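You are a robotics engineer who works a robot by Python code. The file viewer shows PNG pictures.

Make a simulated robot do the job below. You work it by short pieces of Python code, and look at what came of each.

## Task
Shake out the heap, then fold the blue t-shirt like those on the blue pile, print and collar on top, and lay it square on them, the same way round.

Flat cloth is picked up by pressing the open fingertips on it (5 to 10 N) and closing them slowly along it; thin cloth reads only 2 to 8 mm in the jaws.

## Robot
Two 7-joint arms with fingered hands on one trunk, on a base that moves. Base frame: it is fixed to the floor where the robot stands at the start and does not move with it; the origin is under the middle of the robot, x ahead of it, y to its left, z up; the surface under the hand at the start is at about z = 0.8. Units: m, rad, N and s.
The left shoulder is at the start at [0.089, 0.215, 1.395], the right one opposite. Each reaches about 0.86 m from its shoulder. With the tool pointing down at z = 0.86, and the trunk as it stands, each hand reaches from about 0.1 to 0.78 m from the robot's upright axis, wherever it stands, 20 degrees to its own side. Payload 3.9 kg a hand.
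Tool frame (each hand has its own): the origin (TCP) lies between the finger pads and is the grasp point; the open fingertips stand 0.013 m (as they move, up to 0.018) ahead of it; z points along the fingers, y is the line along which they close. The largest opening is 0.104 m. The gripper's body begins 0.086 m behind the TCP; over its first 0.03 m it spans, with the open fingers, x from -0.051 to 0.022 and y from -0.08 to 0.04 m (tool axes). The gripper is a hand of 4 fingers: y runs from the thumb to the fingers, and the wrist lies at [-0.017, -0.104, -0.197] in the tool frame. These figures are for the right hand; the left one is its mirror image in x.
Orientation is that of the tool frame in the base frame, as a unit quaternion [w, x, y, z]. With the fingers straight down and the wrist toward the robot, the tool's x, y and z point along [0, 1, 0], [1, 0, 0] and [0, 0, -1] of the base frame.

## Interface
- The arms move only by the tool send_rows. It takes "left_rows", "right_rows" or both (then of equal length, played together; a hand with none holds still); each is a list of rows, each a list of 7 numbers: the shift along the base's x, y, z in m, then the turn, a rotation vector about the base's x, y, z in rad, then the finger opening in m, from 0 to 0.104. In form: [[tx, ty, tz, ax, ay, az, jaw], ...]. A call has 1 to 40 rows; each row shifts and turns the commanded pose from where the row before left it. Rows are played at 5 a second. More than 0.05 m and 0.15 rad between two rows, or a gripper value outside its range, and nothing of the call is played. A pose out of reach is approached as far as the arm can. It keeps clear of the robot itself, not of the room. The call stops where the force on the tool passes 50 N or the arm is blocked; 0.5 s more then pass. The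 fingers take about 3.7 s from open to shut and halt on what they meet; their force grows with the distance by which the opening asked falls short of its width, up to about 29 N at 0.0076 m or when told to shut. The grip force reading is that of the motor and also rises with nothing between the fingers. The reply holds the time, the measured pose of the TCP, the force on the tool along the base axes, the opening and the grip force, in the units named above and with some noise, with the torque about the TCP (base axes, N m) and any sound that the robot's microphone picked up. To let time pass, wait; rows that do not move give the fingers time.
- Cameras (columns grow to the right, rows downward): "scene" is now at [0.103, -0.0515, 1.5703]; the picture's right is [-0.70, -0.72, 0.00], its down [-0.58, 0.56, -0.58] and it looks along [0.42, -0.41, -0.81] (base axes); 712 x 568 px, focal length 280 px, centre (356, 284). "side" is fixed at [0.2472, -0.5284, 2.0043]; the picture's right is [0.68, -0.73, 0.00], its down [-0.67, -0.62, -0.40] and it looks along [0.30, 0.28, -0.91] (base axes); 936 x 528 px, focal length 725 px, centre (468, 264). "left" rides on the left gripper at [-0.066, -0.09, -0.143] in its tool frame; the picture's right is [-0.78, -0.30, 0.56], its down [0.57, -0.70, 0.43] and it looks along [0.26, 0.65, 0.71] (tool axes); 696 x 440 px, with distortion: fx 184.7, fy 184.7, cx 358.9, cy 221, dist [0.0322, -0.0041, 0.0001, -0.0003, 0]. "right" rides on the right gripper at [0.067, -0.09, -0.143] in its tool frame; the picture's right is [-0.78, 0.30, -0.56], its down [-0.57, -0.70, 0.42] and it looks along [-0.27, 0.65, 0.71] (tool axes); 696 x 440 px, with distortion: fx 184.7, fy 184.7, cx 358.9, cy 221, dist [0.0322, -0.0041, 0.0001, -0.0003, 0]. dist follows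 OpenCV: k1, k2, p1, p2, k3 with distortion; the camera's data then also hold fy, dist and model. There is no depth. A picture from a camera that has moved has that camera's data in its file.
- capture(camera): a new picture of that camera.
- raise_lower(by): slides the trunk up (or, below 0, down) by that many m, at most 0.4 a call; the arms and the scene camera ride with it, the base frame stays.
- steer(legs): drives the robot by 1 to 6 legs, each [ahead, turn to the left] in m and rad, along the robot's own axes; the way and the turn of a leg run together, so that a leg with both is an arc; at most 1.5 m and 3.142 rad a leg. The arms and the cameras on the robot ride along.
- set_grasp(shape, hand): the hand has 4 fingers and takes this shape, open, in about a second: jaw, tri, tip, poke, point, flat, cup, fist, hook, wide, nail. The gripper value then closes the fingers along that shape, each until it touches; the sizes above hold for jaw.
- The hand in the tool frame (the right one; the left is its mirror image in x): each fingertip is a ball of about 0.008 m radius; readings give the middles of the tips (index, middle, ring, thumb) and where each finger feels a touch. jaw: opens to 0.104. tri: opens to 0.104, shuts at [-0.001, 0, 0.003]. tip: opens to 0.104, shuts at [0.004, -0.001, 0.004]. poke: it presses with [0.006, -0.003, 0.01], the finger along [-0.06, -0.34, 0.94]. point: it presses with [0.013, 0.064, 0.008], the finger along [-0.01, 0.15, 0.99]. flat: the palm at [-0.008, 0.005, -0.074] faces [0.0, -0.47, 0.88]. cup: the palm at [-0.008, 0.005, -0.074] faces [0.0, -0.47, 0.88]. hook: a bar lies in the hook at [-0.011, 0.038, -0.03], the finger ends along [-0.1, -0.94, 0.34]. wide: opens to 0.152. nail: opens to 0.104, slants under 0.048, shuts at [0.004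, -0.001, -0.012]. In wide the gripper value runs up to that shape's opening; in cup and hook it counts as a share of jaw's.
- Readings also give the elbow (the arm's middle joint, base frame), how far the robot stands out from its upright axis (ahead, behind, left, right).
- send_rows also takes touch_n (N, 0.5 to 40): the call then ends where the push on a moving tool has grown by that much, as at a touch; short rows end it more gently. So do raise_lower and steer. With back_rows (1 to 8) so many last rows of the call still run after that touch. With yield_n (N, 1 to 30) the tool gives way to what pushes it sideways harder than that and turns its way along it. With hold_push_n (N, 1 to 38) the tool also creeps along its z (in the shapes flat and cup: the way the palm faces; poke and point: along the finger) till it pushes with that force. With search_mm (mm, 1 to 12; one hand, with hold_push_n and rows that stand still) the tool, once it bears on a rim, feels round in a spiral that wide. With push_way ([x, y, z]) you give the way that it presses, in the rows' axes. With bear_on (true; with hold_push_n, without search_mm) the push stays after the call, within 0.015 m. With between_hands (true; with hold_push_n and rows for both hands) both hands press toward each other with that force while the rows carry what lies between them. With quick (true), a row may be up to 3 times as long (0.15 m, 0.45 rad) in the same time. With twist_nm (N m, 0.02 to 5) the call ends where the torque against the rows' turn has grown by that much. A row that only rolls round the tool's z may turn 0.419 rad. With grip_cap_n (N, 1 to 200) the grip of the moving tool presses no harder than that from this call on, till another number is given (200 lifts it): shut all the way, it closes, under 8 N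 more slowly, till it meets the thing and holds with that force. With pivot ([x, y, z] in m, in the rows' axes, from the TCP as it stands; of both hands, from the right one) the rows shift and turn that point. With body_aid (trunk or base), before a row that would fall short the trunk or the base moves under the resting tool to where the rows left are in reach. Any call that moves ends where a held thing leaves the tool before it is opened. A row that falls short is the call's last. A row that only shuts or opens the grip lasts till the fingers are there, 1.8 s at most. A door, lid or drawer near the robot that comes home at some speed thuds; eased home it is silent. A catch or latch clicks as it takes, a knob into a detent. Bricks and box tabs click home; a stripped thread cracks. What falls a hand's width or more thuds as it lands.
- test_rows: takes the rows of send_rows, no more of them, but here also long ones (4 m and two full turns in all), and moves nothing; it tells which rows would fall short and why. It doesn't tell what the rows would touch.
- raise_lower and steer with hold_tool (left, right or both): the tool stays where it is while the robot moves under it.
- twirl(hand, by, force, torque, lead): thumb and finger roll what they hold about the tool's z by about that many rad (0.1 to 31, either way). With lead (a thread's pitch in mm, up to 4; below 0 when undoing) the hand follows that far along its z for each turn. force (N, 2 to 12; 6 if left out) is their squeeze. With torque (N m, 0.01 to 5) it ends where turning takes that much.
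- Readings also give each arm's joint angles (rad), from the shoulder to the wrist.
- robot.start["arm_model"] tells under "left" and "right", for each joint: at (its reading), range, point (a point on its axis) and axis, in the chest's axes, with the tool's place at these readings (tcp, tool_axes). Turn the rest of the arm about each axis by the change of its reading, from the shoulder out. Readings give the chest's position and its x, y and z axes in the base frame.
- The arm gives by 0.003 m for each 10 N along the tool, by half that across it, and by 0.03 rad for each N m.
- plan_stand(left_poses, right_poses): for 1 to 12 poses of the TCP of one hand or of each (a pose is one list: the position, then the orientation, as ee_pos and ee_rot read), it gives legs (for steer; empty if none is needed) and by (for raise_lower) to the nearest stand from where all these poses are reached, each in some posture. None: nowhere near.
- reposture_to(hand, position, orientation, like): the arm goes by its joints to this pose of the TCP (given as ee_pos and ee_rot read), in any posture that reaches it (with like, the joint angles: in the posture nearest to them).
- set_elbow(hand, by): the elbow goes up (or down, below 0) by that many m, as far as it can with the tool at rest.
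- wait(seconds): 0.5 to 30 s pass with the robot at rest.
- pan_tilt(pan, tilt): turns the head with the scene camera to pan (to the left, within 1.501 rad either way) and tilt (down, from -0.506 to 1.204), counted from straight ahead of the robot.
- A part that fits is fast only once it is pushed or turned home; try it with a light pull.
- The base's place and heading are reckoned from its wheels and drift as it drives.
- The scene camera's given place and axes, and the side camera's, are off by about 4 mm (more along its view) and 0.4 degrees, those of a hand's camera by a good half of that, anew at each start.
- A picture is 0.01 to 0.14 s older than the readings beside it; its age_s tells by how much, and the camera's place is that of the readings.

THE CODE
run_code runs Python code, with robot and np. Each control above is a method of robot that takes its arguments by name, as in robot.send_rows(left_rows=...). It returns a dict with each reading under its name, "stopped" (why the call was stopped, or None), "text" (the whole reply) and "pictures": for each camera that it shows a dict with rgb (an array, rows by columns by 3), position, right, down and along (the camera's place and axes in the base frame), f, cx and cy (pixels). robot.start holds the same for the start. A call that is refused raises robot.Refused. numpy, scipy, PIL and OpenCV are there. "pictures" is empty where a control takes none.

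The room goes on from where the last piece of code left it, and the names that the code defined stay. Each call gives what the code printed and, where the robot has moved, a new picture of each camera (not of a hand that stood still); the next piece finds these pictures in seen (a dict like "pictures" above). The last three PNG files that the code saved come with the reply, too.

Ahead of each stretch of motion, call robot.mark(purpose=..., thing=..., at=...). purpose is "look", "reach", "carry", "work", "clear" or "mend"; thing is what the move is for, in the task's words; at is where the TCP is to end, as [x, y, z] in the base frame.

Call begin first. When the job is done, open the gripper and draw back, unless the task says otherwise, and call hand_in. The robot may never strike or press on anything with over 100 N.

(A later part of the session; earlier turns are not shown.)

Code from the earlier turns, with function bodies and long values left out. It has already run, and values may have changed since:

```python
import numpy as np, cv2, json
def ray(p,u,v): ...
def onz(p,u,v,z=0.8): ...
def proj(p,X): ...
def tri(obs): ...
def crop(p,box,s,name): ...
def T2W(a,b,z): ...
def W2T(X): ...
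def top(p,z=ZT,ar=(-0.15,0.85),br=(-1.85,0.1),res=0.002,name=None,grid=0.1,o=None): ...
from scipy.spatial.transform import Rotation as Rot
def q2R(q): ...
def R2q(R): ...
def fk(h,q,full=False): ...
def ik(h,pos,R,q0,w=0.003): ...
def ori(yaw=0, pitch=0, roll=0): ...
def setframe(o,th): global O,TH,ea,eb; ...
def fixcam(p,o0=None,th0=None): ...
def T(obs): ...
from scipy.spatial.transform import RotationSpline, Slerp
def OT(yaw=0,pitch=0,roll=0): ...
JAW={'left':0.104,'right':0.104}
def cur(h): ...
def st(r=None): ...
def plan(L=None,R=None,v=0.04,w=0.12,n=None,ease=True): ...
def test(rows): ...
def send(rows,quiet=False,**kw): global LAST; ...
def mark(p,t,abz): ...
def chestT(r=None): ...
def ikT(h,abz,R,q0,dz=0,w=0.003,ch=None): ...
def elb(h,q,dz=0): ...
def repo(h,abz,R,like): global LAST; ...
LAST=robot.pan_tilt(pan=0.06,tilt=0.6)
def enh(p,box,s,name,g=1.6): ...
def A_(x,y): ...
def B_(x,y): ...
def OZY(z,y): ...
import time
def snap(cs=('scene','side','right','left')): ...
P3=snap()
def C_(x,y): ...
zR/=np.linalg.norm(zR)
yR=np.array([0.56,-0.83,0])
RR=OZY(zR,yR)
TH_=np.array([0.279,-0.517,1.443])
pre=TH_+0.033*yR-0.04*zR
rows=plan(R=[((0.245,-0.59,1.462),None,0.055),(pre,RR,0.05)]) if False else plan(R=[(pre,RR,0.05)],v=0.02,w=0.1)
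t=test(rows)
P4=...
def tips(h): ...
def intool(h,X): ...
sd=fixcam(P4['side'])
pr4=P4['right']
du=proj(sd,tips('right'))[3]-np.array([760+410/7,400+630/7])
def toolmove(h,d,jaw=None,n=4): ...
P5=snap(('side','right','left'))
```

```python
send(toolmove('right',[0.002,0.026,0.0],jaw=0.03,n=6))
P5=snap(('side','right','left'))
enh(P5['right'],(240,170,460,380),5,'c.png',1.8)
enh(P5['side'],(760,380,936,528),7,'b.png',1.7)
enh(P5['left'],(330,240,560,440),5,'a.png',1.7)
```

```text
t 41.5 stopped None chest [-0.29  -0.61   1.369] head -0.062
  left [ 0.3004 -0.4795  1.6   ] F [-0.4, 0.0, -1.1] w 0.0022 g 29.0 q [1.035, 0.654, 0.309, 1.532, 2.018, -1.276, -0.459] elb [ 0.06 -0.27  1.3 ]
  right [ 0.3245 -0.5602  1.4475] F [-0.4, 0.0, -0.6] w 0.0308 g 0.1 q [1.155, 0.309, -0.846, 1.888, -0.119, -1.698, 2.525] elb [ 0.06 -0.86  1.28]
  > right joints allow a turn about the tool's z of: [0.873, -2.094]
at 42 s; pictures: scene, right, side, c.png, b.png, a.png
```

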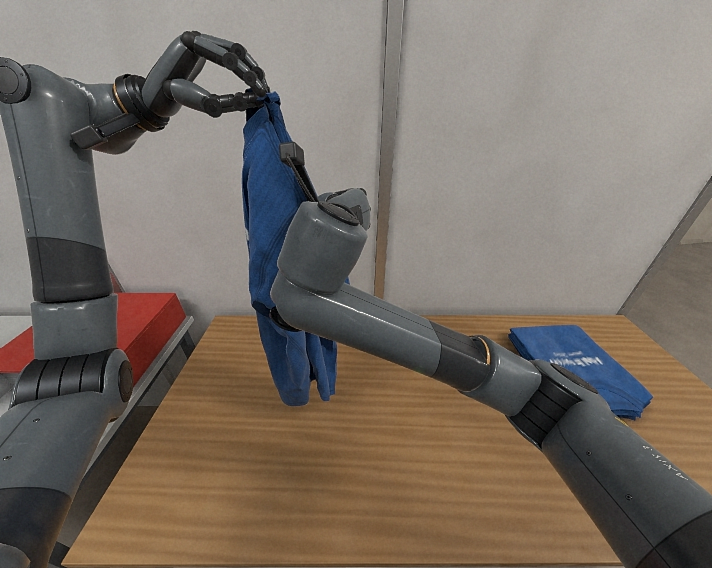

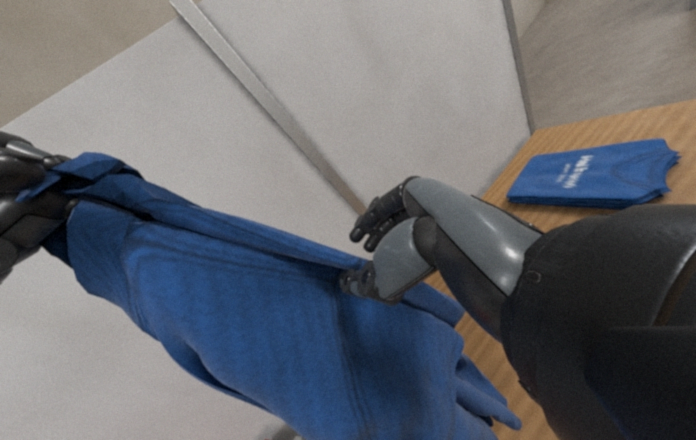

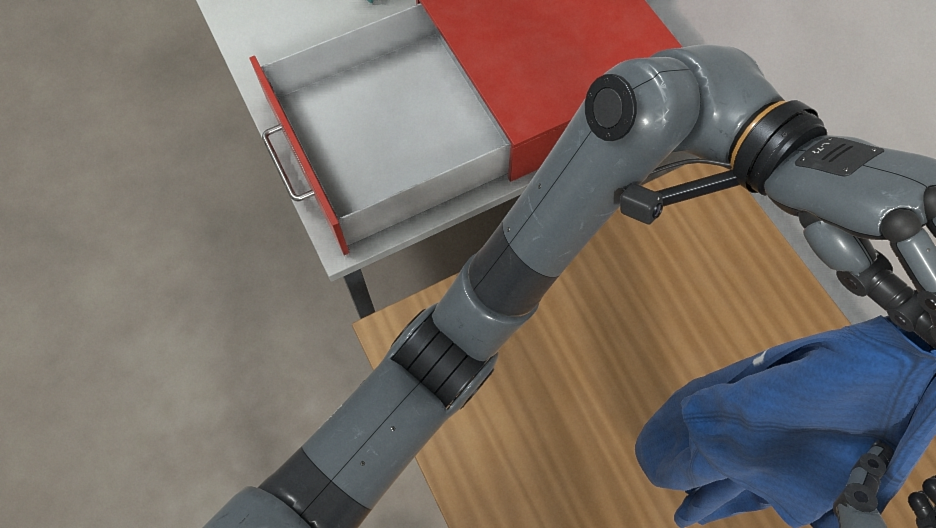

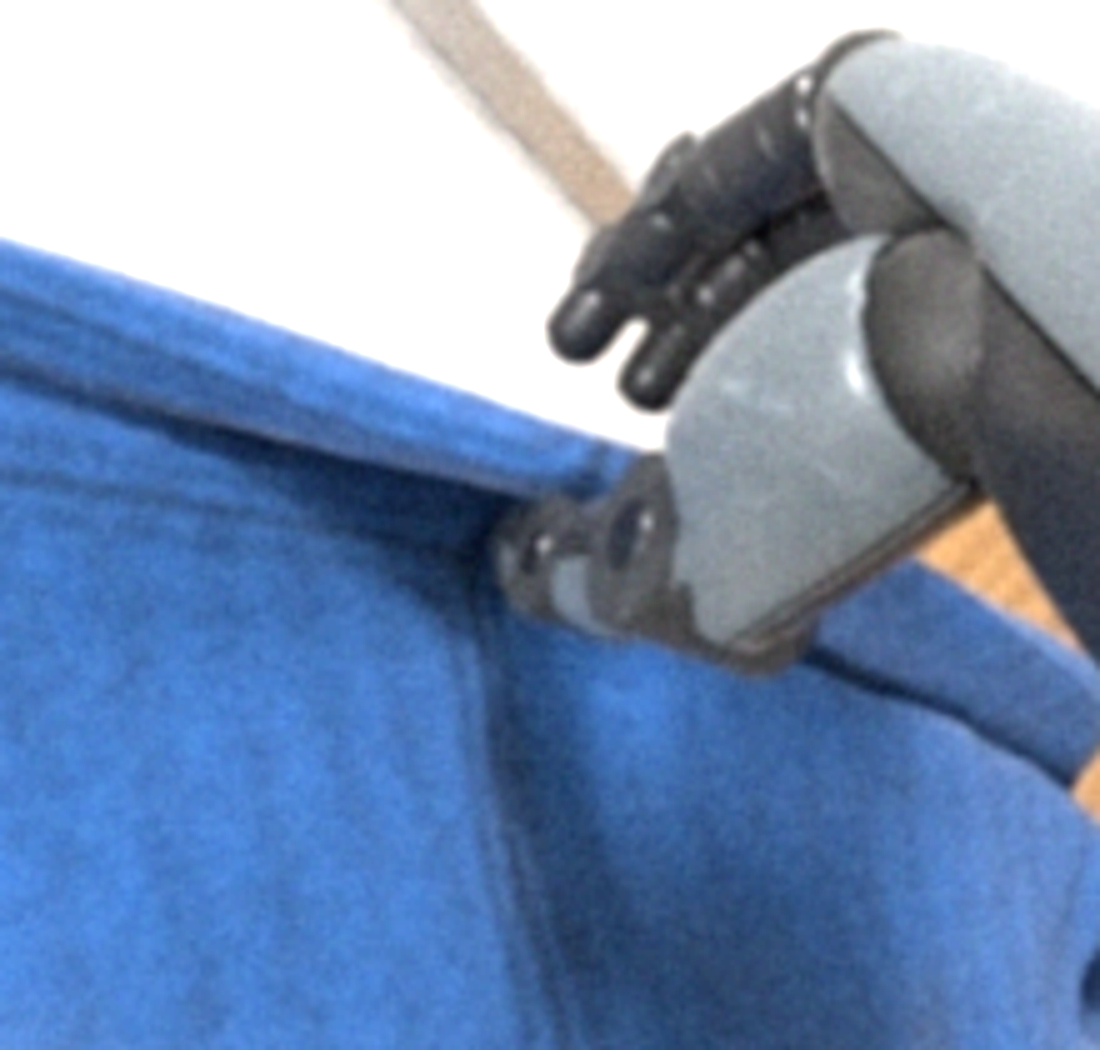

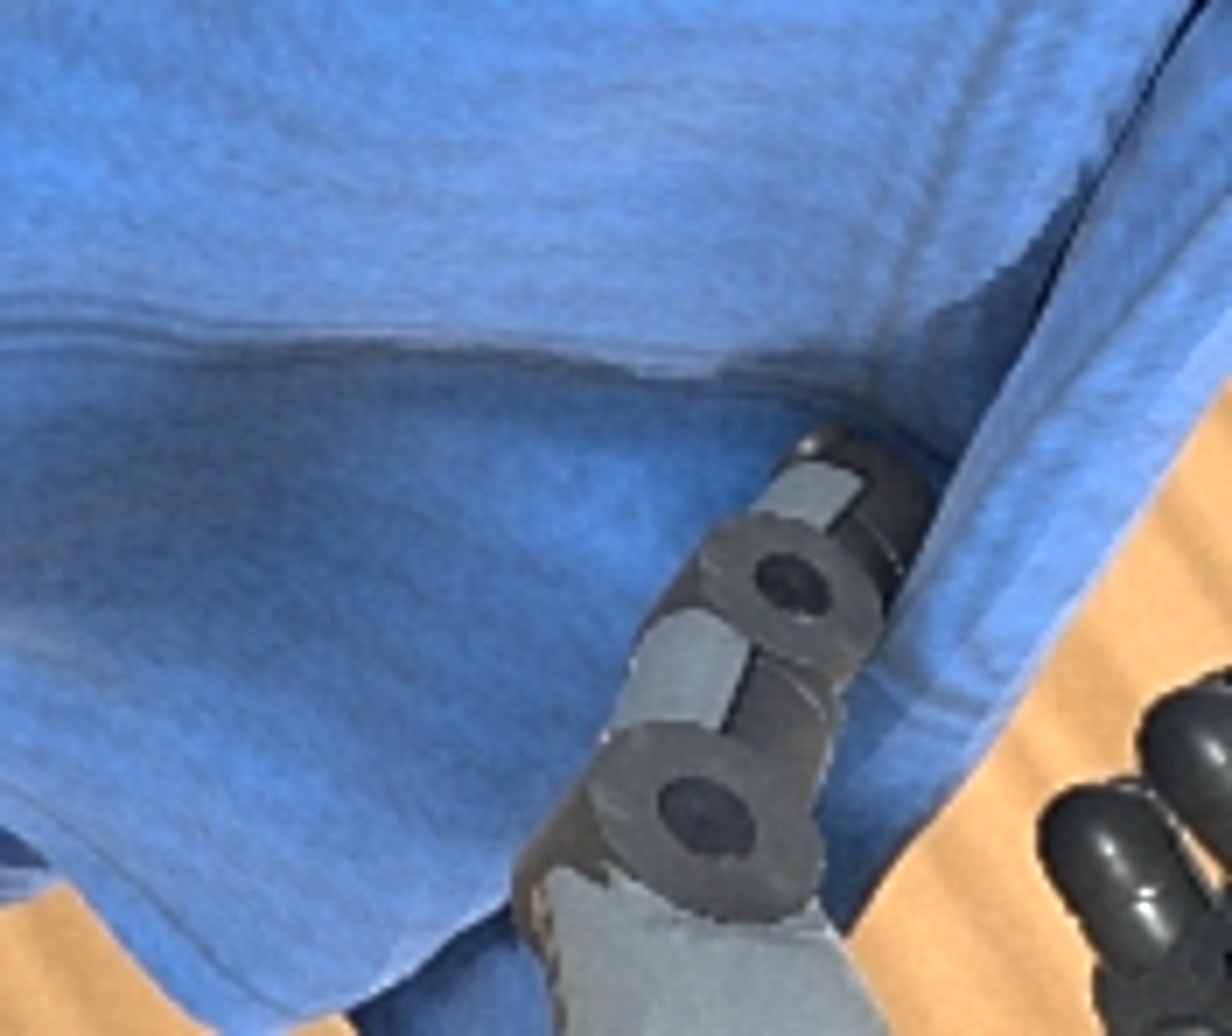

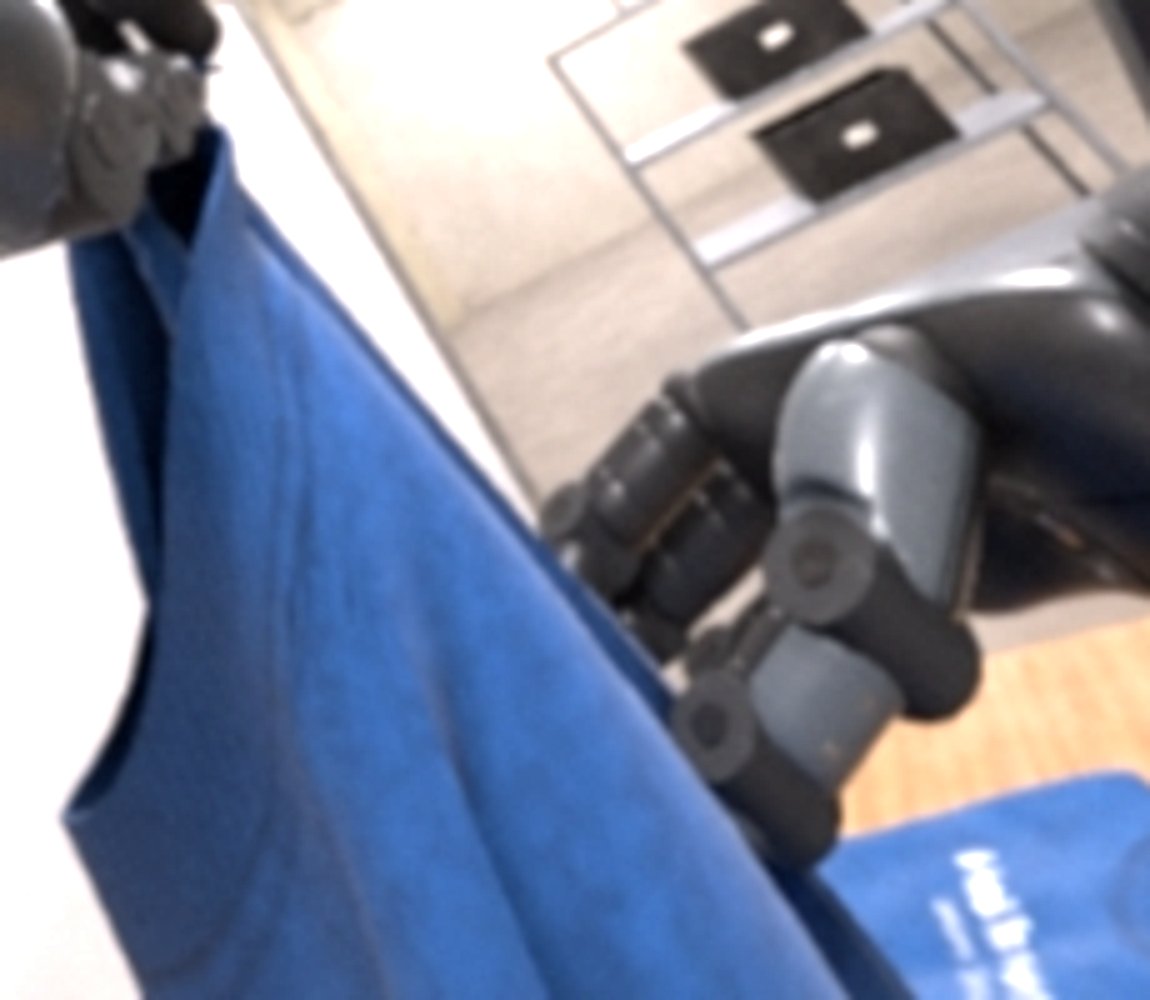

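```python
rw=toolmove('right',[0.003,0.006,0.004],jaw=0.012,n=4);rw['right_rows']+=[[0,0,0,0,0,0,0.0]]*2
send(rw)
print(LAST['right_fingertips'])
P5=snap(('side','right','left'))
enh(P5['right'],(240,170,460,380),5,'c.png',1.8)
enh(P5['side'],(760,380,936,528),7,'b.png',1.7)
```

```text
t 44.1 stopped None chest [-0.29  -0.61   1.369] head -0.062
  left [ 0.3004 -0.4795  1.6   ] F [-0.5, -0.1, -1.1] w 0.0022 g 29.5 q [1.035, 0.654, 0.309, 1.532, 2.018, -1.276, -0.459] elb [ 0.06 -0.27  1.3 ]
  right [ 0.3313 -0.5622  1.4494] F [-0.4, 0.1, -0.3] w 0.0073 g 29.1 q [1.157, 0.311, -0.838, 1.869, -0.113, -1.681, 2.52] elb [ 0.06 -0.86  1.28]
  > left_mean force: [-0.41, -0.05, -1.15]
  > right_mean force: [-0.41, 0.21, -0.27]
  > right joints allow a turn about the tool's z of: [1.047, -1.92]
[[0.0084, 0.0112, 0.0024], [-0.011, 0.0107, 0.0012], [-0.0305, 0.0087, 0.0012], [0.0008, -0.0005, -0.0009]]
at 45 s; pictures: scene, right, side, c.png, b.png
```

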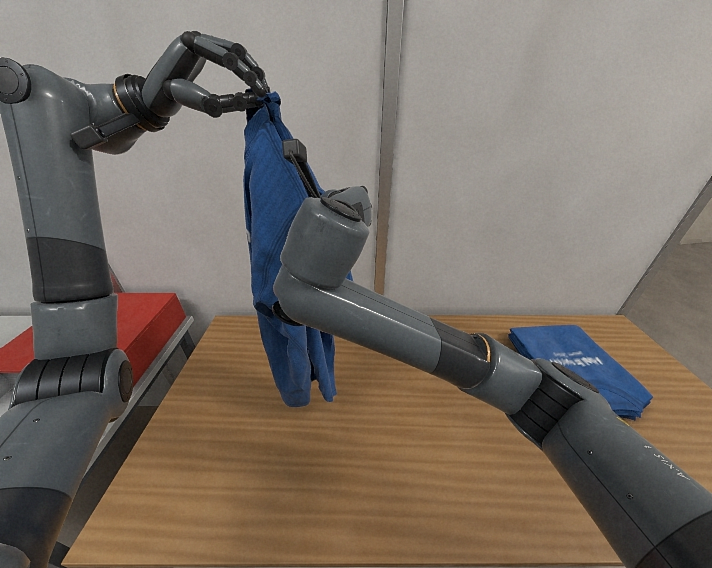

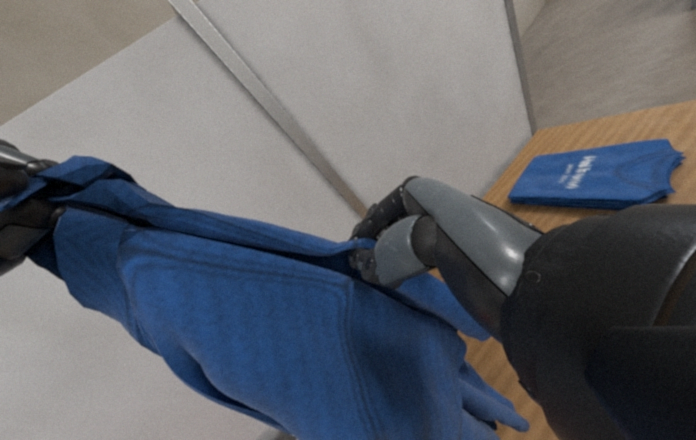

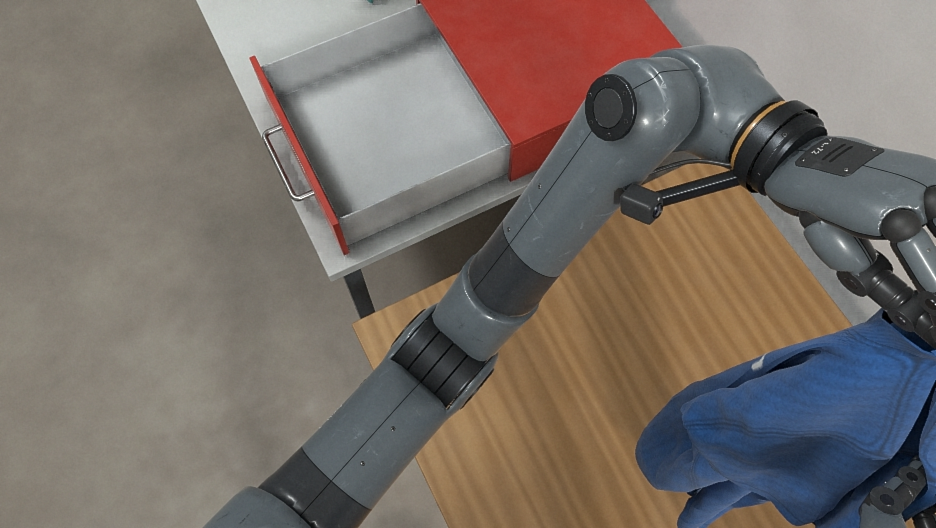

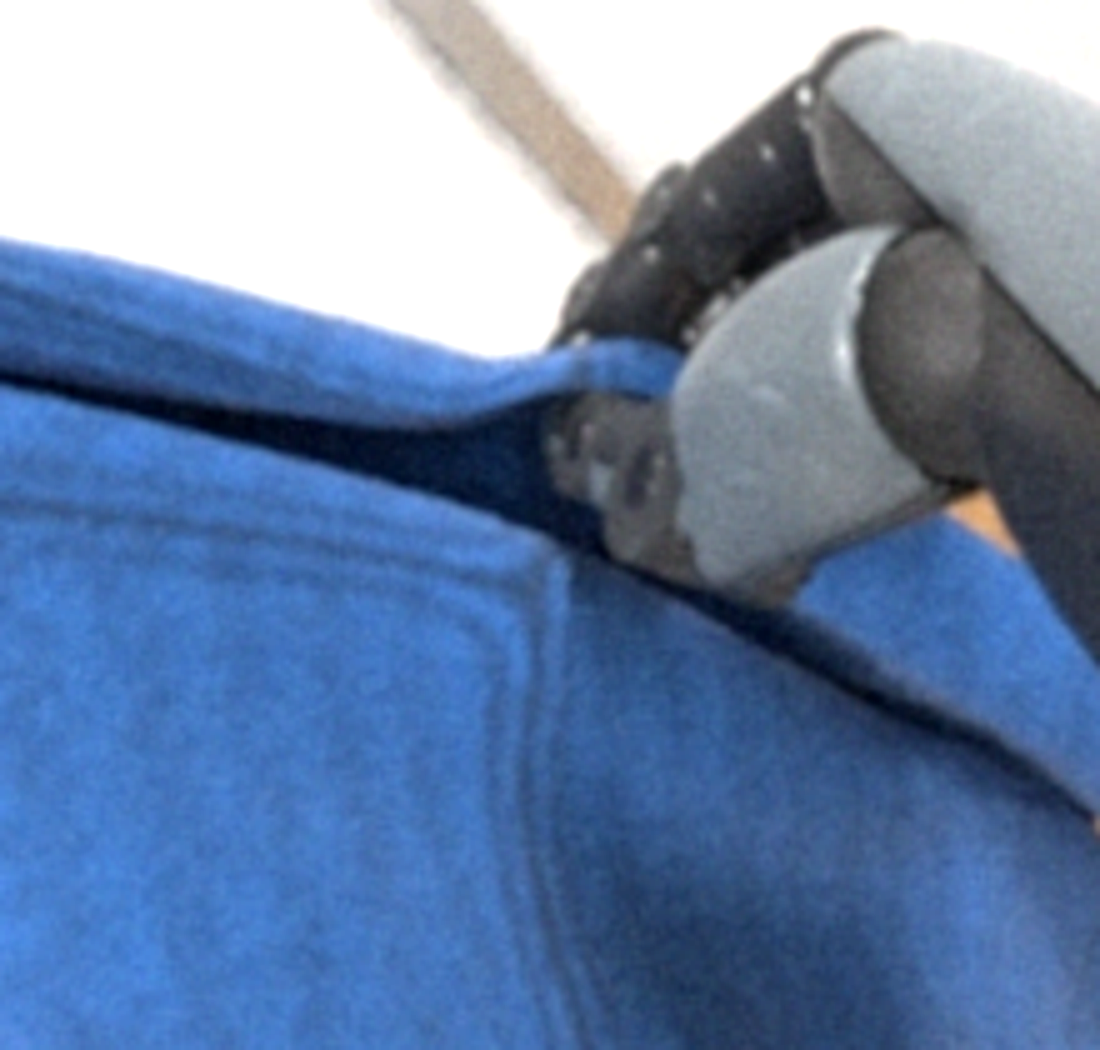

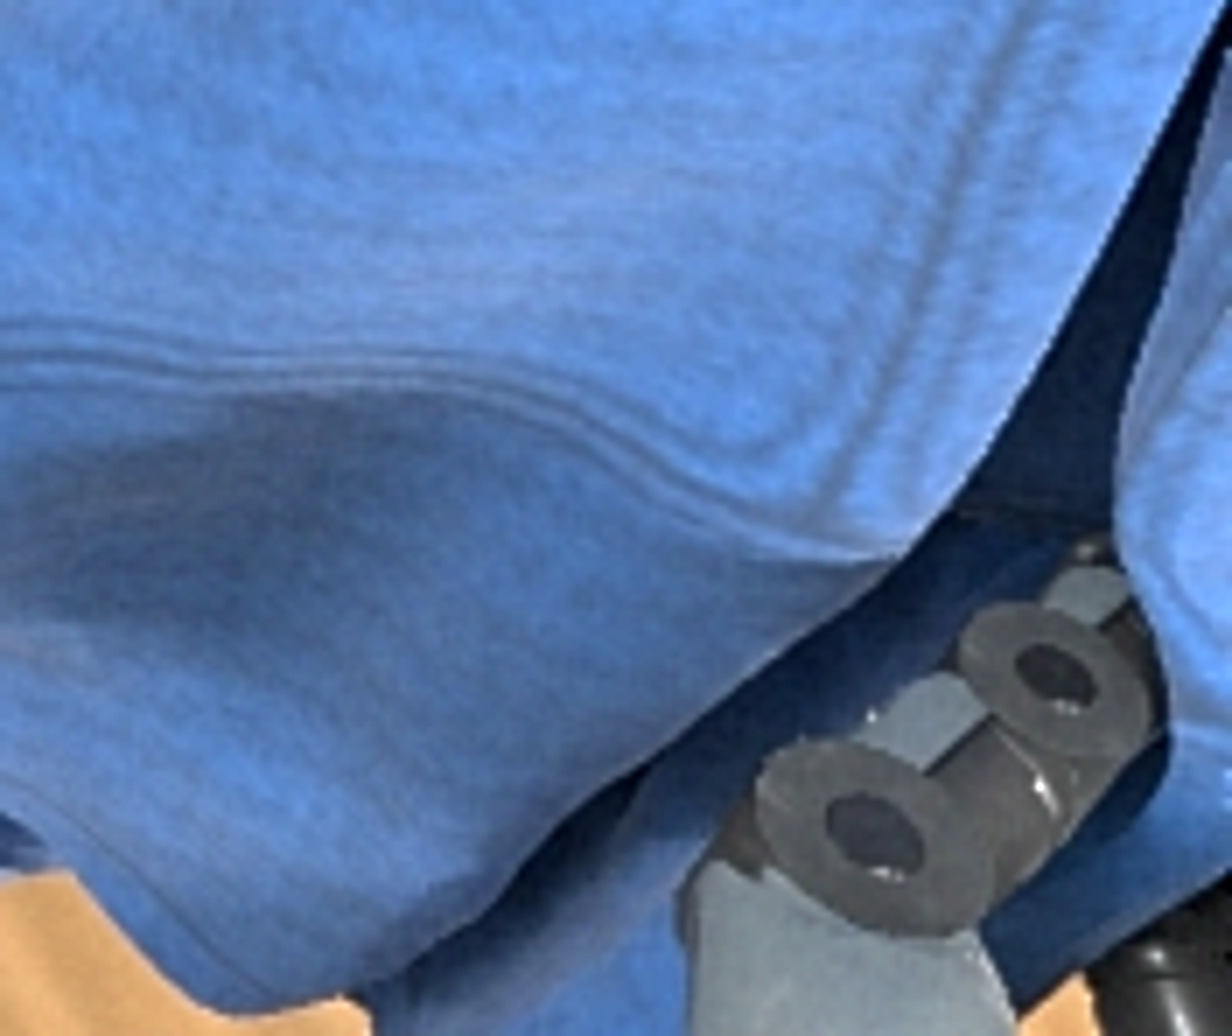

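```python
R1=OT(0.7,0.9);Rm=Slerp([0,1],Rot.concatenate([cur('right')[1],R1]))
rows=plan(L=[((0.30,-0.47,1.595),OT(-1.4,1.15),0),((0.30,-0.45,1.58),OT(-1.35,1.1),0),((0.295,-0.44,1.55),OT(-1.3,1.05),0)],
          R=[((0.335,-0.595,1.50),Rm(0.33),0),((0.33,-0.605,1.58),Rm(0.66),0),((0.31,-0.57,1.65),R1,0)],v=0.03,w=0.11)
t=test(rows)
print(ikT('right',(0.31,-0.57,1.65),R1,LAST['right_joint angles']))
```

```text
test 17 every row is in reach
left fingertips at the last pose, as now bent (base frame): [[0.554, -0.603, 1.557], [0.573, -0.606, 1.56], [0.592, -0.598, 1.553], [0.563, -0.594, 1.549]]
right fingertips at the last pose, as now bent (base frame): [[0.541, -0.712, 1.657], [0.546, -0.73, 1.657], [0.548, -0.75, 1.655], [0.534, -0.723, 1.65]]
(array([ 1.51598819,  0.68091413, -0.53027573,  1.75529662,  0.89101621,
       -0.9902123 ,  0.6510671 ]), np.float64(8.309913298077518e-05), np.float64(0.0004756337138066251))
at 49 s; pictures: scene, side
```

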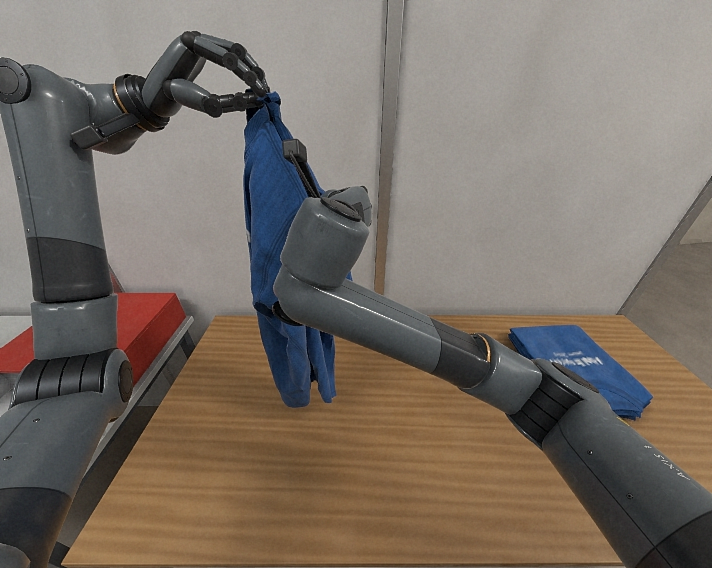

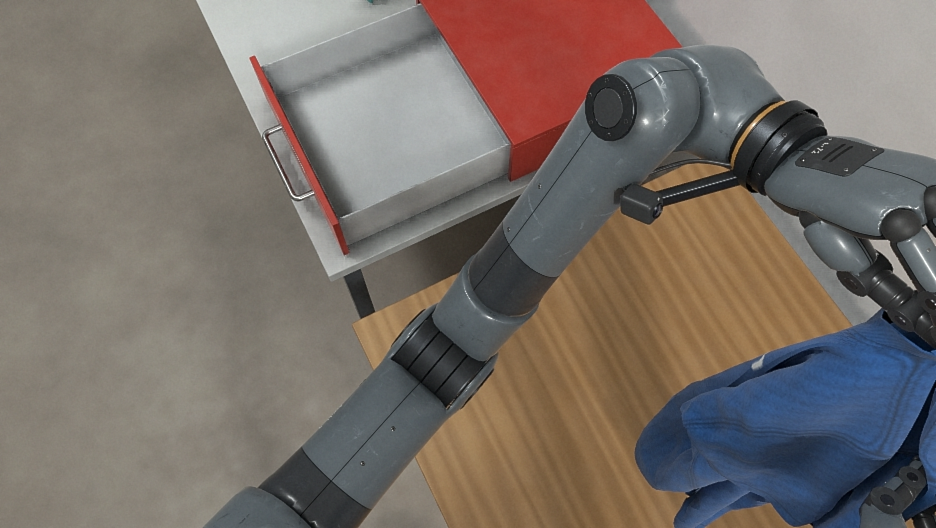

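```python
mark('work','shake out the blue t-shirt: take it by the shoulders',(0.31,-0.57,1.65))
send(rows)
P6=snap()
enh(P6['scene'],(160,30,420,430),3,'a.png',1.7)
```

```text
t 53.2 stopped None chest [-0.29  -0.61   1.369] head -0.062
  left [ 0.2949 -0.4398  1.5513] F [-0.6, -0.5, 0.7] w 0.0022 g 28.8 q [0.881, 0.775, 0.33, 1.667, 1.972, -1.299, -0.415] elb [ 0.03 -0.23  1.29]
  right [ 0.3102 -0.5699  1.6503] F [1.0, 1.2, -1.9] w 0.0032 g 28.7 q [1.707, 0.944, -0.862, 1.782, 1.014, -0.742, 0.853] elb [ 0.02 -0.98  1.49]
  > left joints allow a turn about the tool's z of: [1.222, -3.665]
  > right joints allow a turn about the tool's z of: [2.618, -1.745]
at 54 s; pictures: scene, right, left, side, a.png
```

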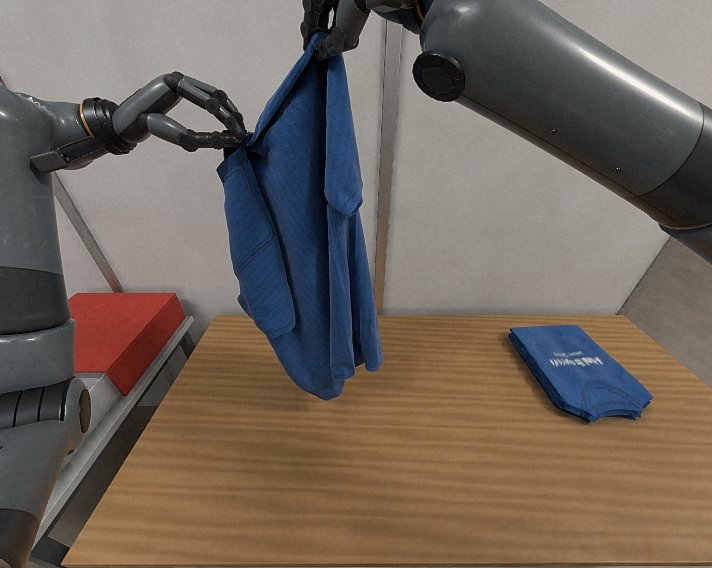

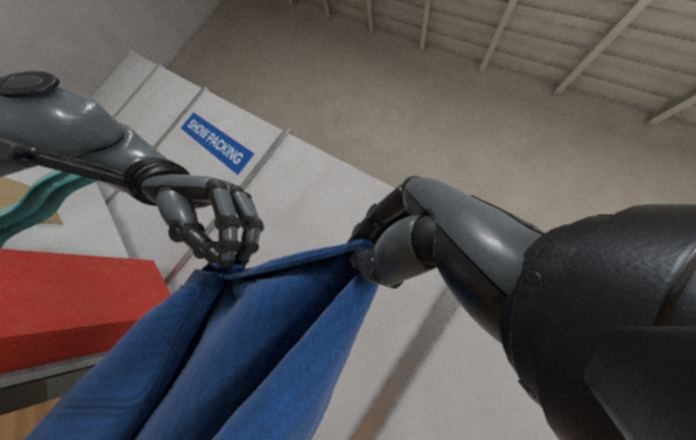

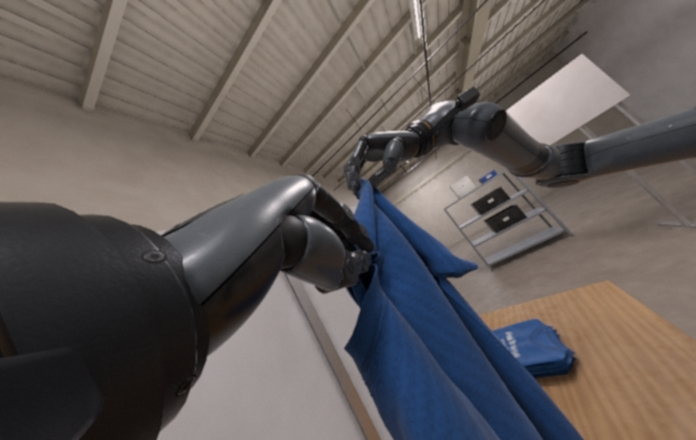

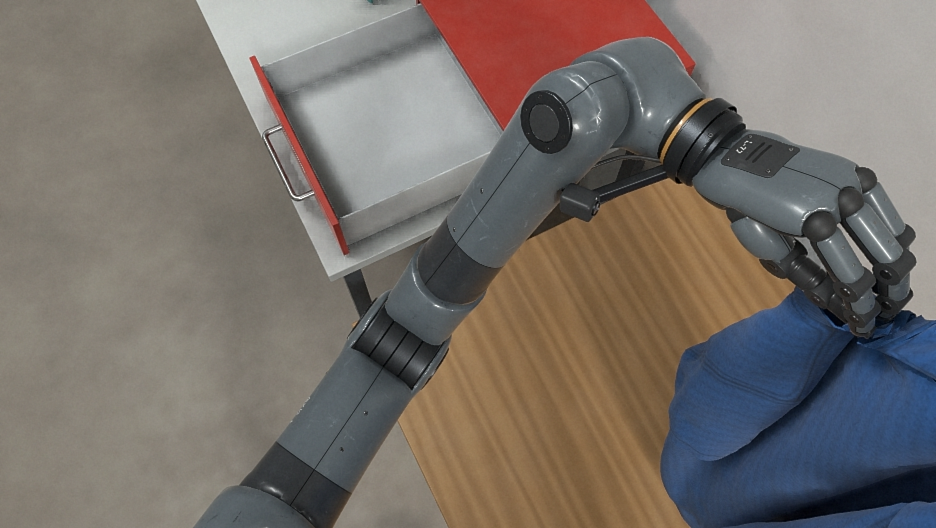

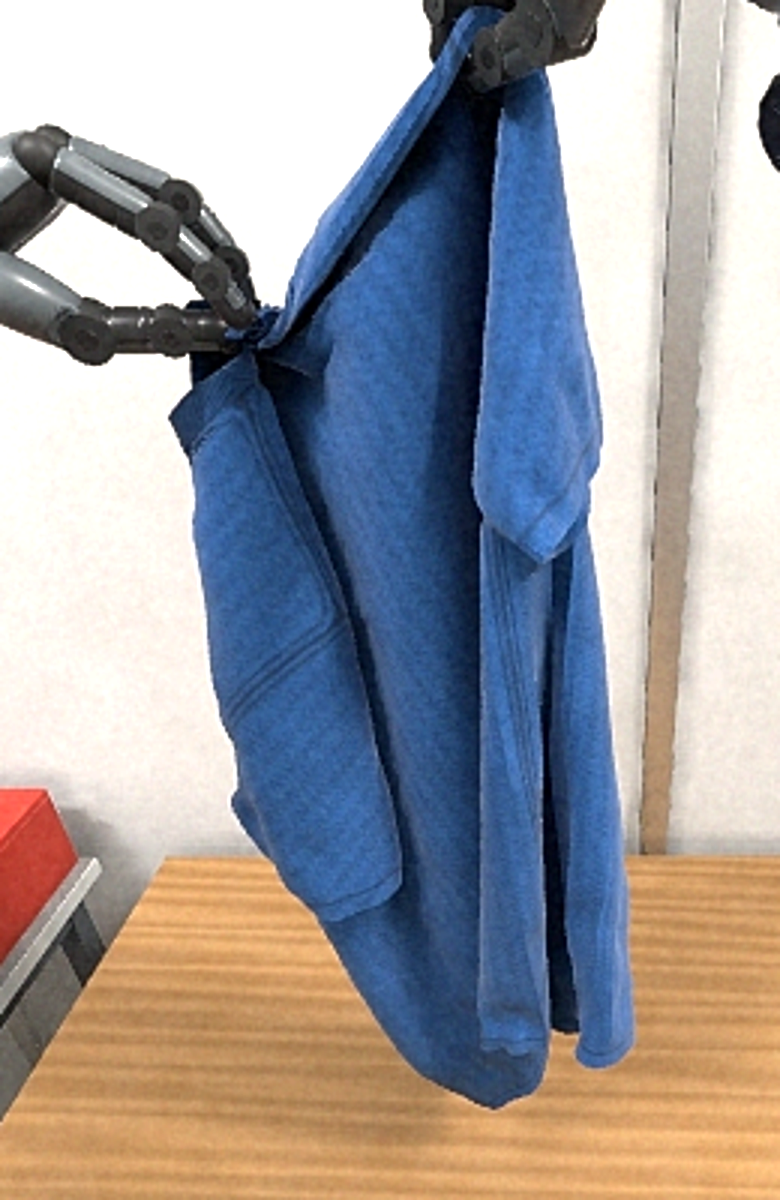

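```python
mark('reach','left shoulder of the blue t-shirt',(0.27,-0.52,1.25))
rows=plan(L=[((0.297,-0.455,1.545),None,0.035),((0.29,-0.40,1.535),None,0.06),((0.24,-0.33,1.44),OT(-1.1,1.05),0.06)],v=0.03)
rows['left_rows']=[[0,0,0,0,0,0,0.02]]+[r[:6]+[max(r[6],0.025)] for r in rows['left_rows']]
send(rows)
time.sleep(2)
P7=snap()
enh(P7['scene'],(200,20,460,450),3,'a.png',1.7)
```

```text
t 57.7 stopped None chest [-0.29  -0.61   1.369] head -0.062
  left [ 0.2397 -0.3298  1.4395] F [-0.3, 0.1, 0.2] w 0.0586 g 0.1 q [0.377, 0.702, 0.691, 1.955, 1.997, -1.351, -0.496] elb [-0.07 -0.21  1.19]
  right [ 0.31   -0.5699  1.6505] F [0.9, 0.9, -1.5] w 0.0032 g 28.7 q [1.705, 0.944, -0.86, 1.782, 1.014, -0.742, 0.855] elb [ 0.02 -0.98  1.49]
  > left joints allow a turn about the tool's z of: [2.443, -3.491]
at 61 s; pictures: scene, left, side, a.png
```

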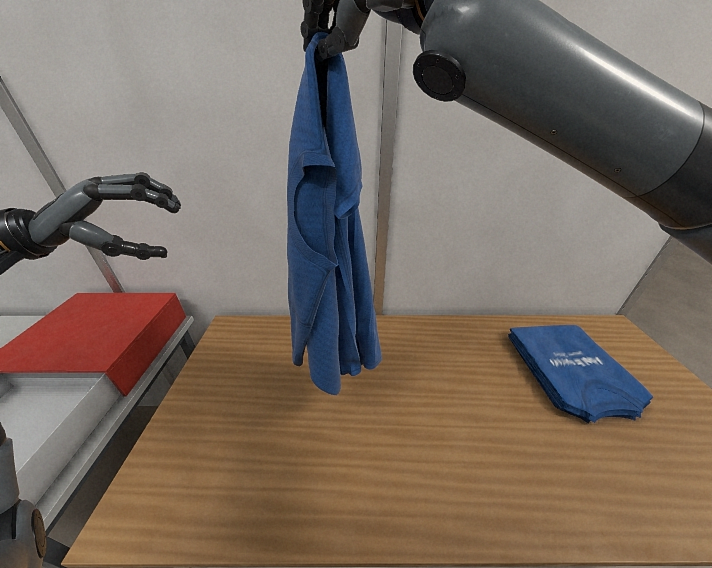

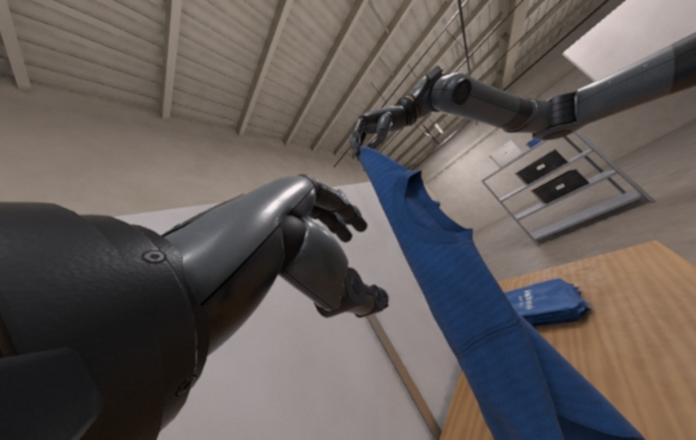

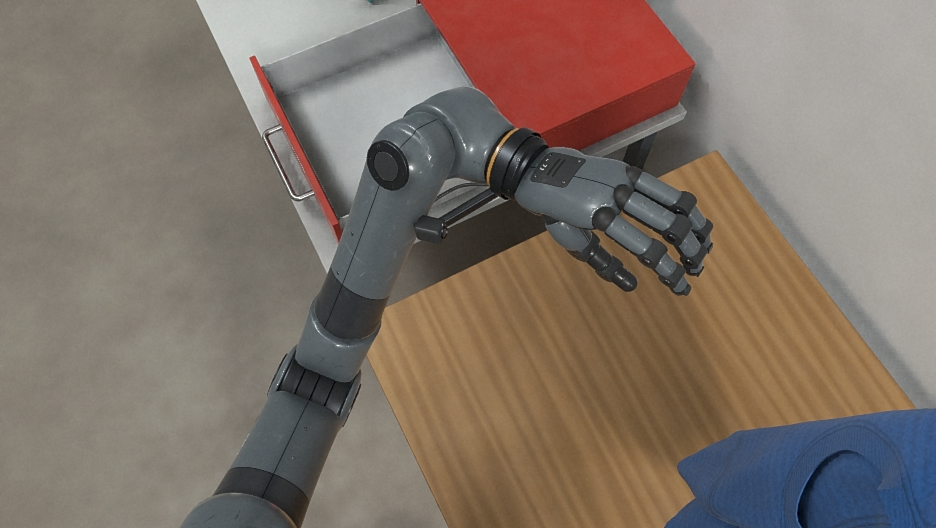

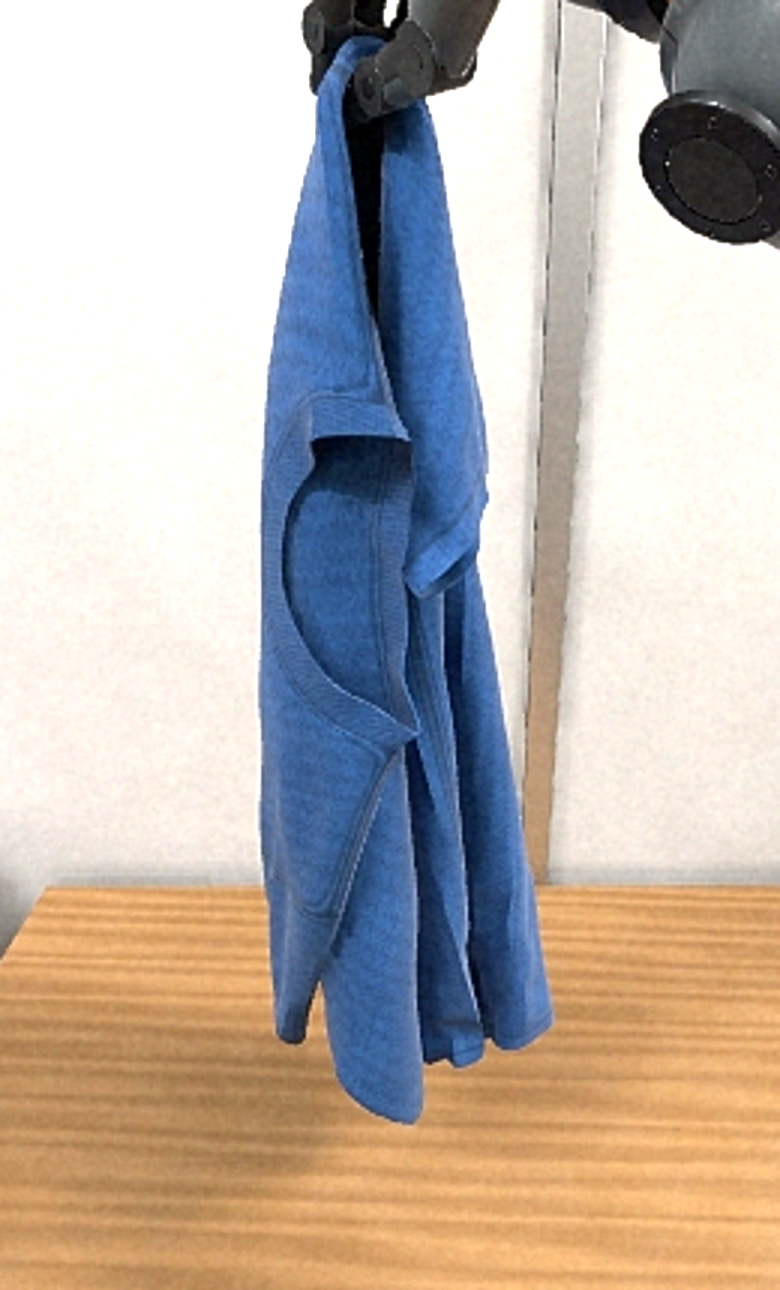

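```python
P7=snap()
enh(P7['scene'],(270,230,390,410),7,'a.png',1.9)
enh(P7['left'],(420,200,660,440),5,'c.png',1.9)
enh(P7['side'],(640,380,936,528),4,'b.png',1.7)
print(proj(P7['scene'],tips('left')),proj(P7['scene'],tips('right')))
```

```text
[[173.12280858 203.45037753]
 [173.48333518 198.78636849]
 [172.29974041 194.60733894]
 [160.73568567 247.39755382]] [[312.75301048  36.7069239 ]
 [325.53894849  39.4141062 ]
 [340.47712383  41.79788062]
 [322.80936701  44.42367619]]
at 65 s; pictures: a.png, c.png, b.png
```

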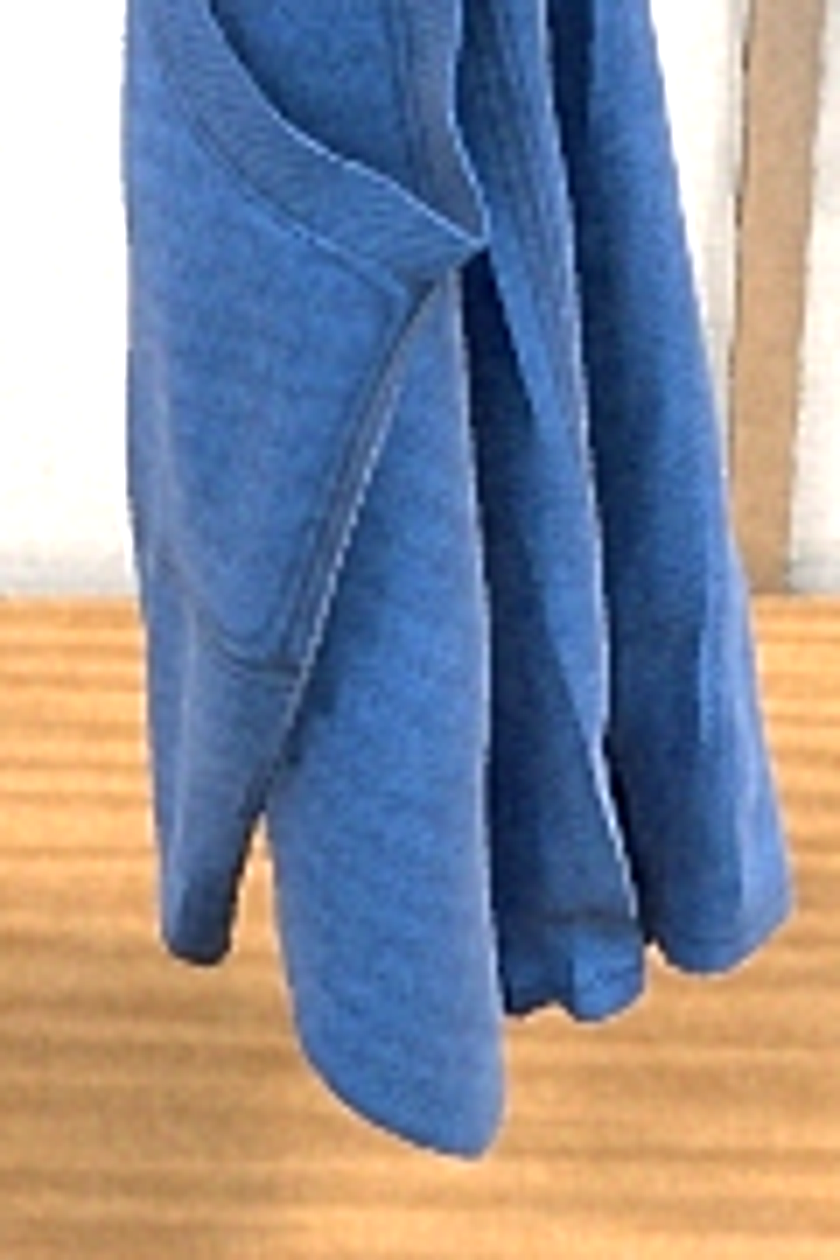

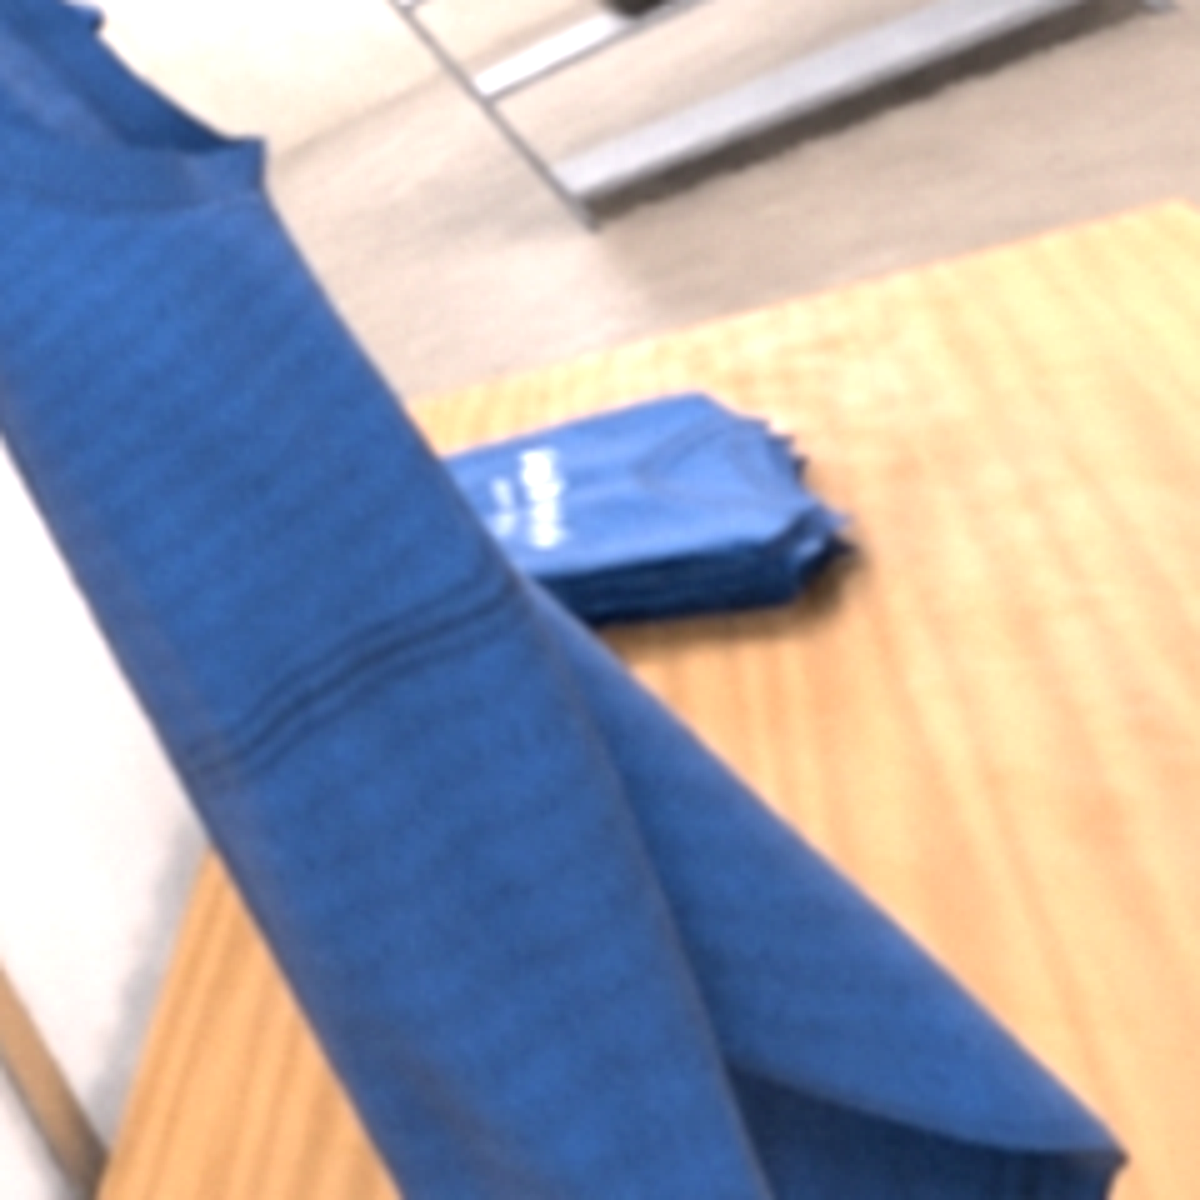

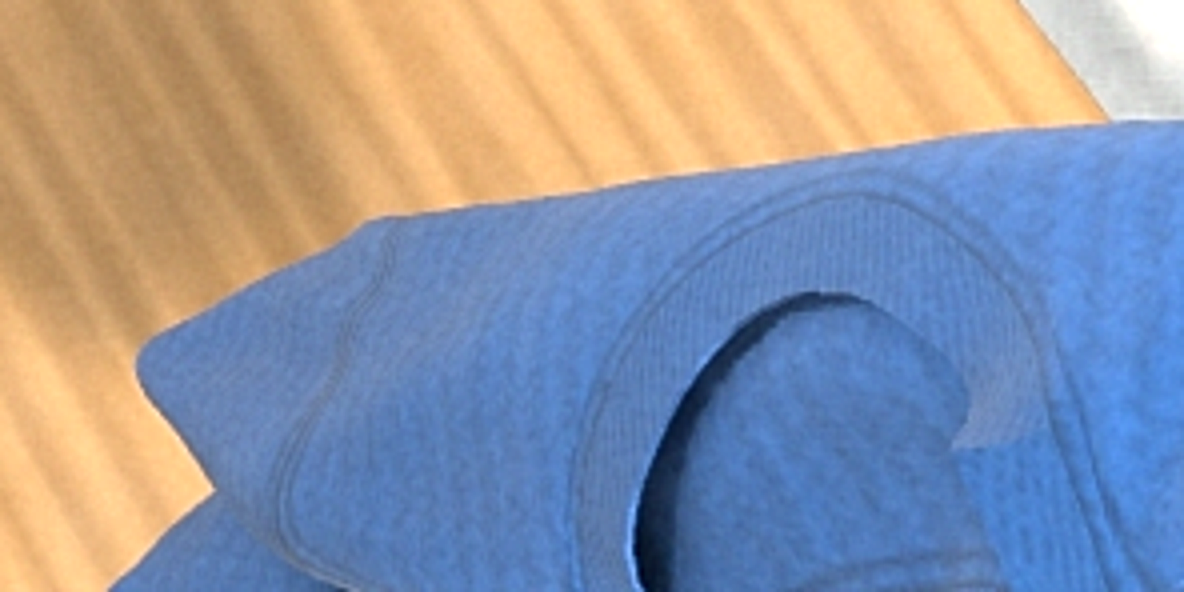

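```python
ps=P7['scene'];pl=P7['left'];sd=fixcam(P7['side'])
def A_(x,y): return (ps,270+x/7-0.5,230+y/7-0.5-3.5)
def C_(x,y): return (pl,420+x/5-0.5,200+y/5-0.5)
def B_(x,y): return (sd,640+x/4-0.5+du[0],380+y/4-0.5+du[1])
print('neck',T([A_(487,243),C_(262,140)]))
print('junction',T([A_(293,672),C_(520,592)]),T([B_(345,585),C_(520,592)]))
print('armhole mid',T([A_(190,630),C_(400,640)]),T([B_(285,470),C_(370,655)]))
print('armhole far',T([B_(390,222),C_(200,775)]))
print('hem',T([A_(485,1155),C_(1125,1160)]))
print('sleeve edge',T([A_(255,810),C_(680,950)]))
print(proj(pl,tips('left')))
```

```text
neck (array([ 0.225, -0.586,  1.386]), [array([0. , 0.5]), array([-0.4, -0.2])])
junction (array([ 0.232, -0.53 ,  1.251]), [array([-0.2,  1.4]), array([-2.3, -1.1])]) (array([ 0.242, -0.549,  1.239]), [array([-3.2,  2.8]), array([-3.5, -0. ])])
armhole mid (array([ 0.253, -0.501,  1.255]), [array([ 0.2, -1.7]), array([2.7, 1.5])]) (array([ 0.26 , -0.515,  1.245]), [array([ 7.8, -9.3]), array([ 9.7, -0.3])])
armhole far (array([ 0.317, -0.478,  1.238]), [array([ 3.6, -5.7]), array([ 5. , -0.1])])
hem (array([ 0.218, -0.574,  1.063]), [array([-0.5,  1.5]), array([-4.3, -2.5])])
sleeve edge (array([ 0.252, -0.508,  1.173]), [array([-0.9,  3.4]), array([-7.6, -5. ])])
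[[358.68085068 227.33030452]
 [344.18037627 236.97068044]
 [328.23677021 247.8185953 ]
 [375.82425079 299.08310164]]
at 65 s; pictures: none, as the robot has not moved
```

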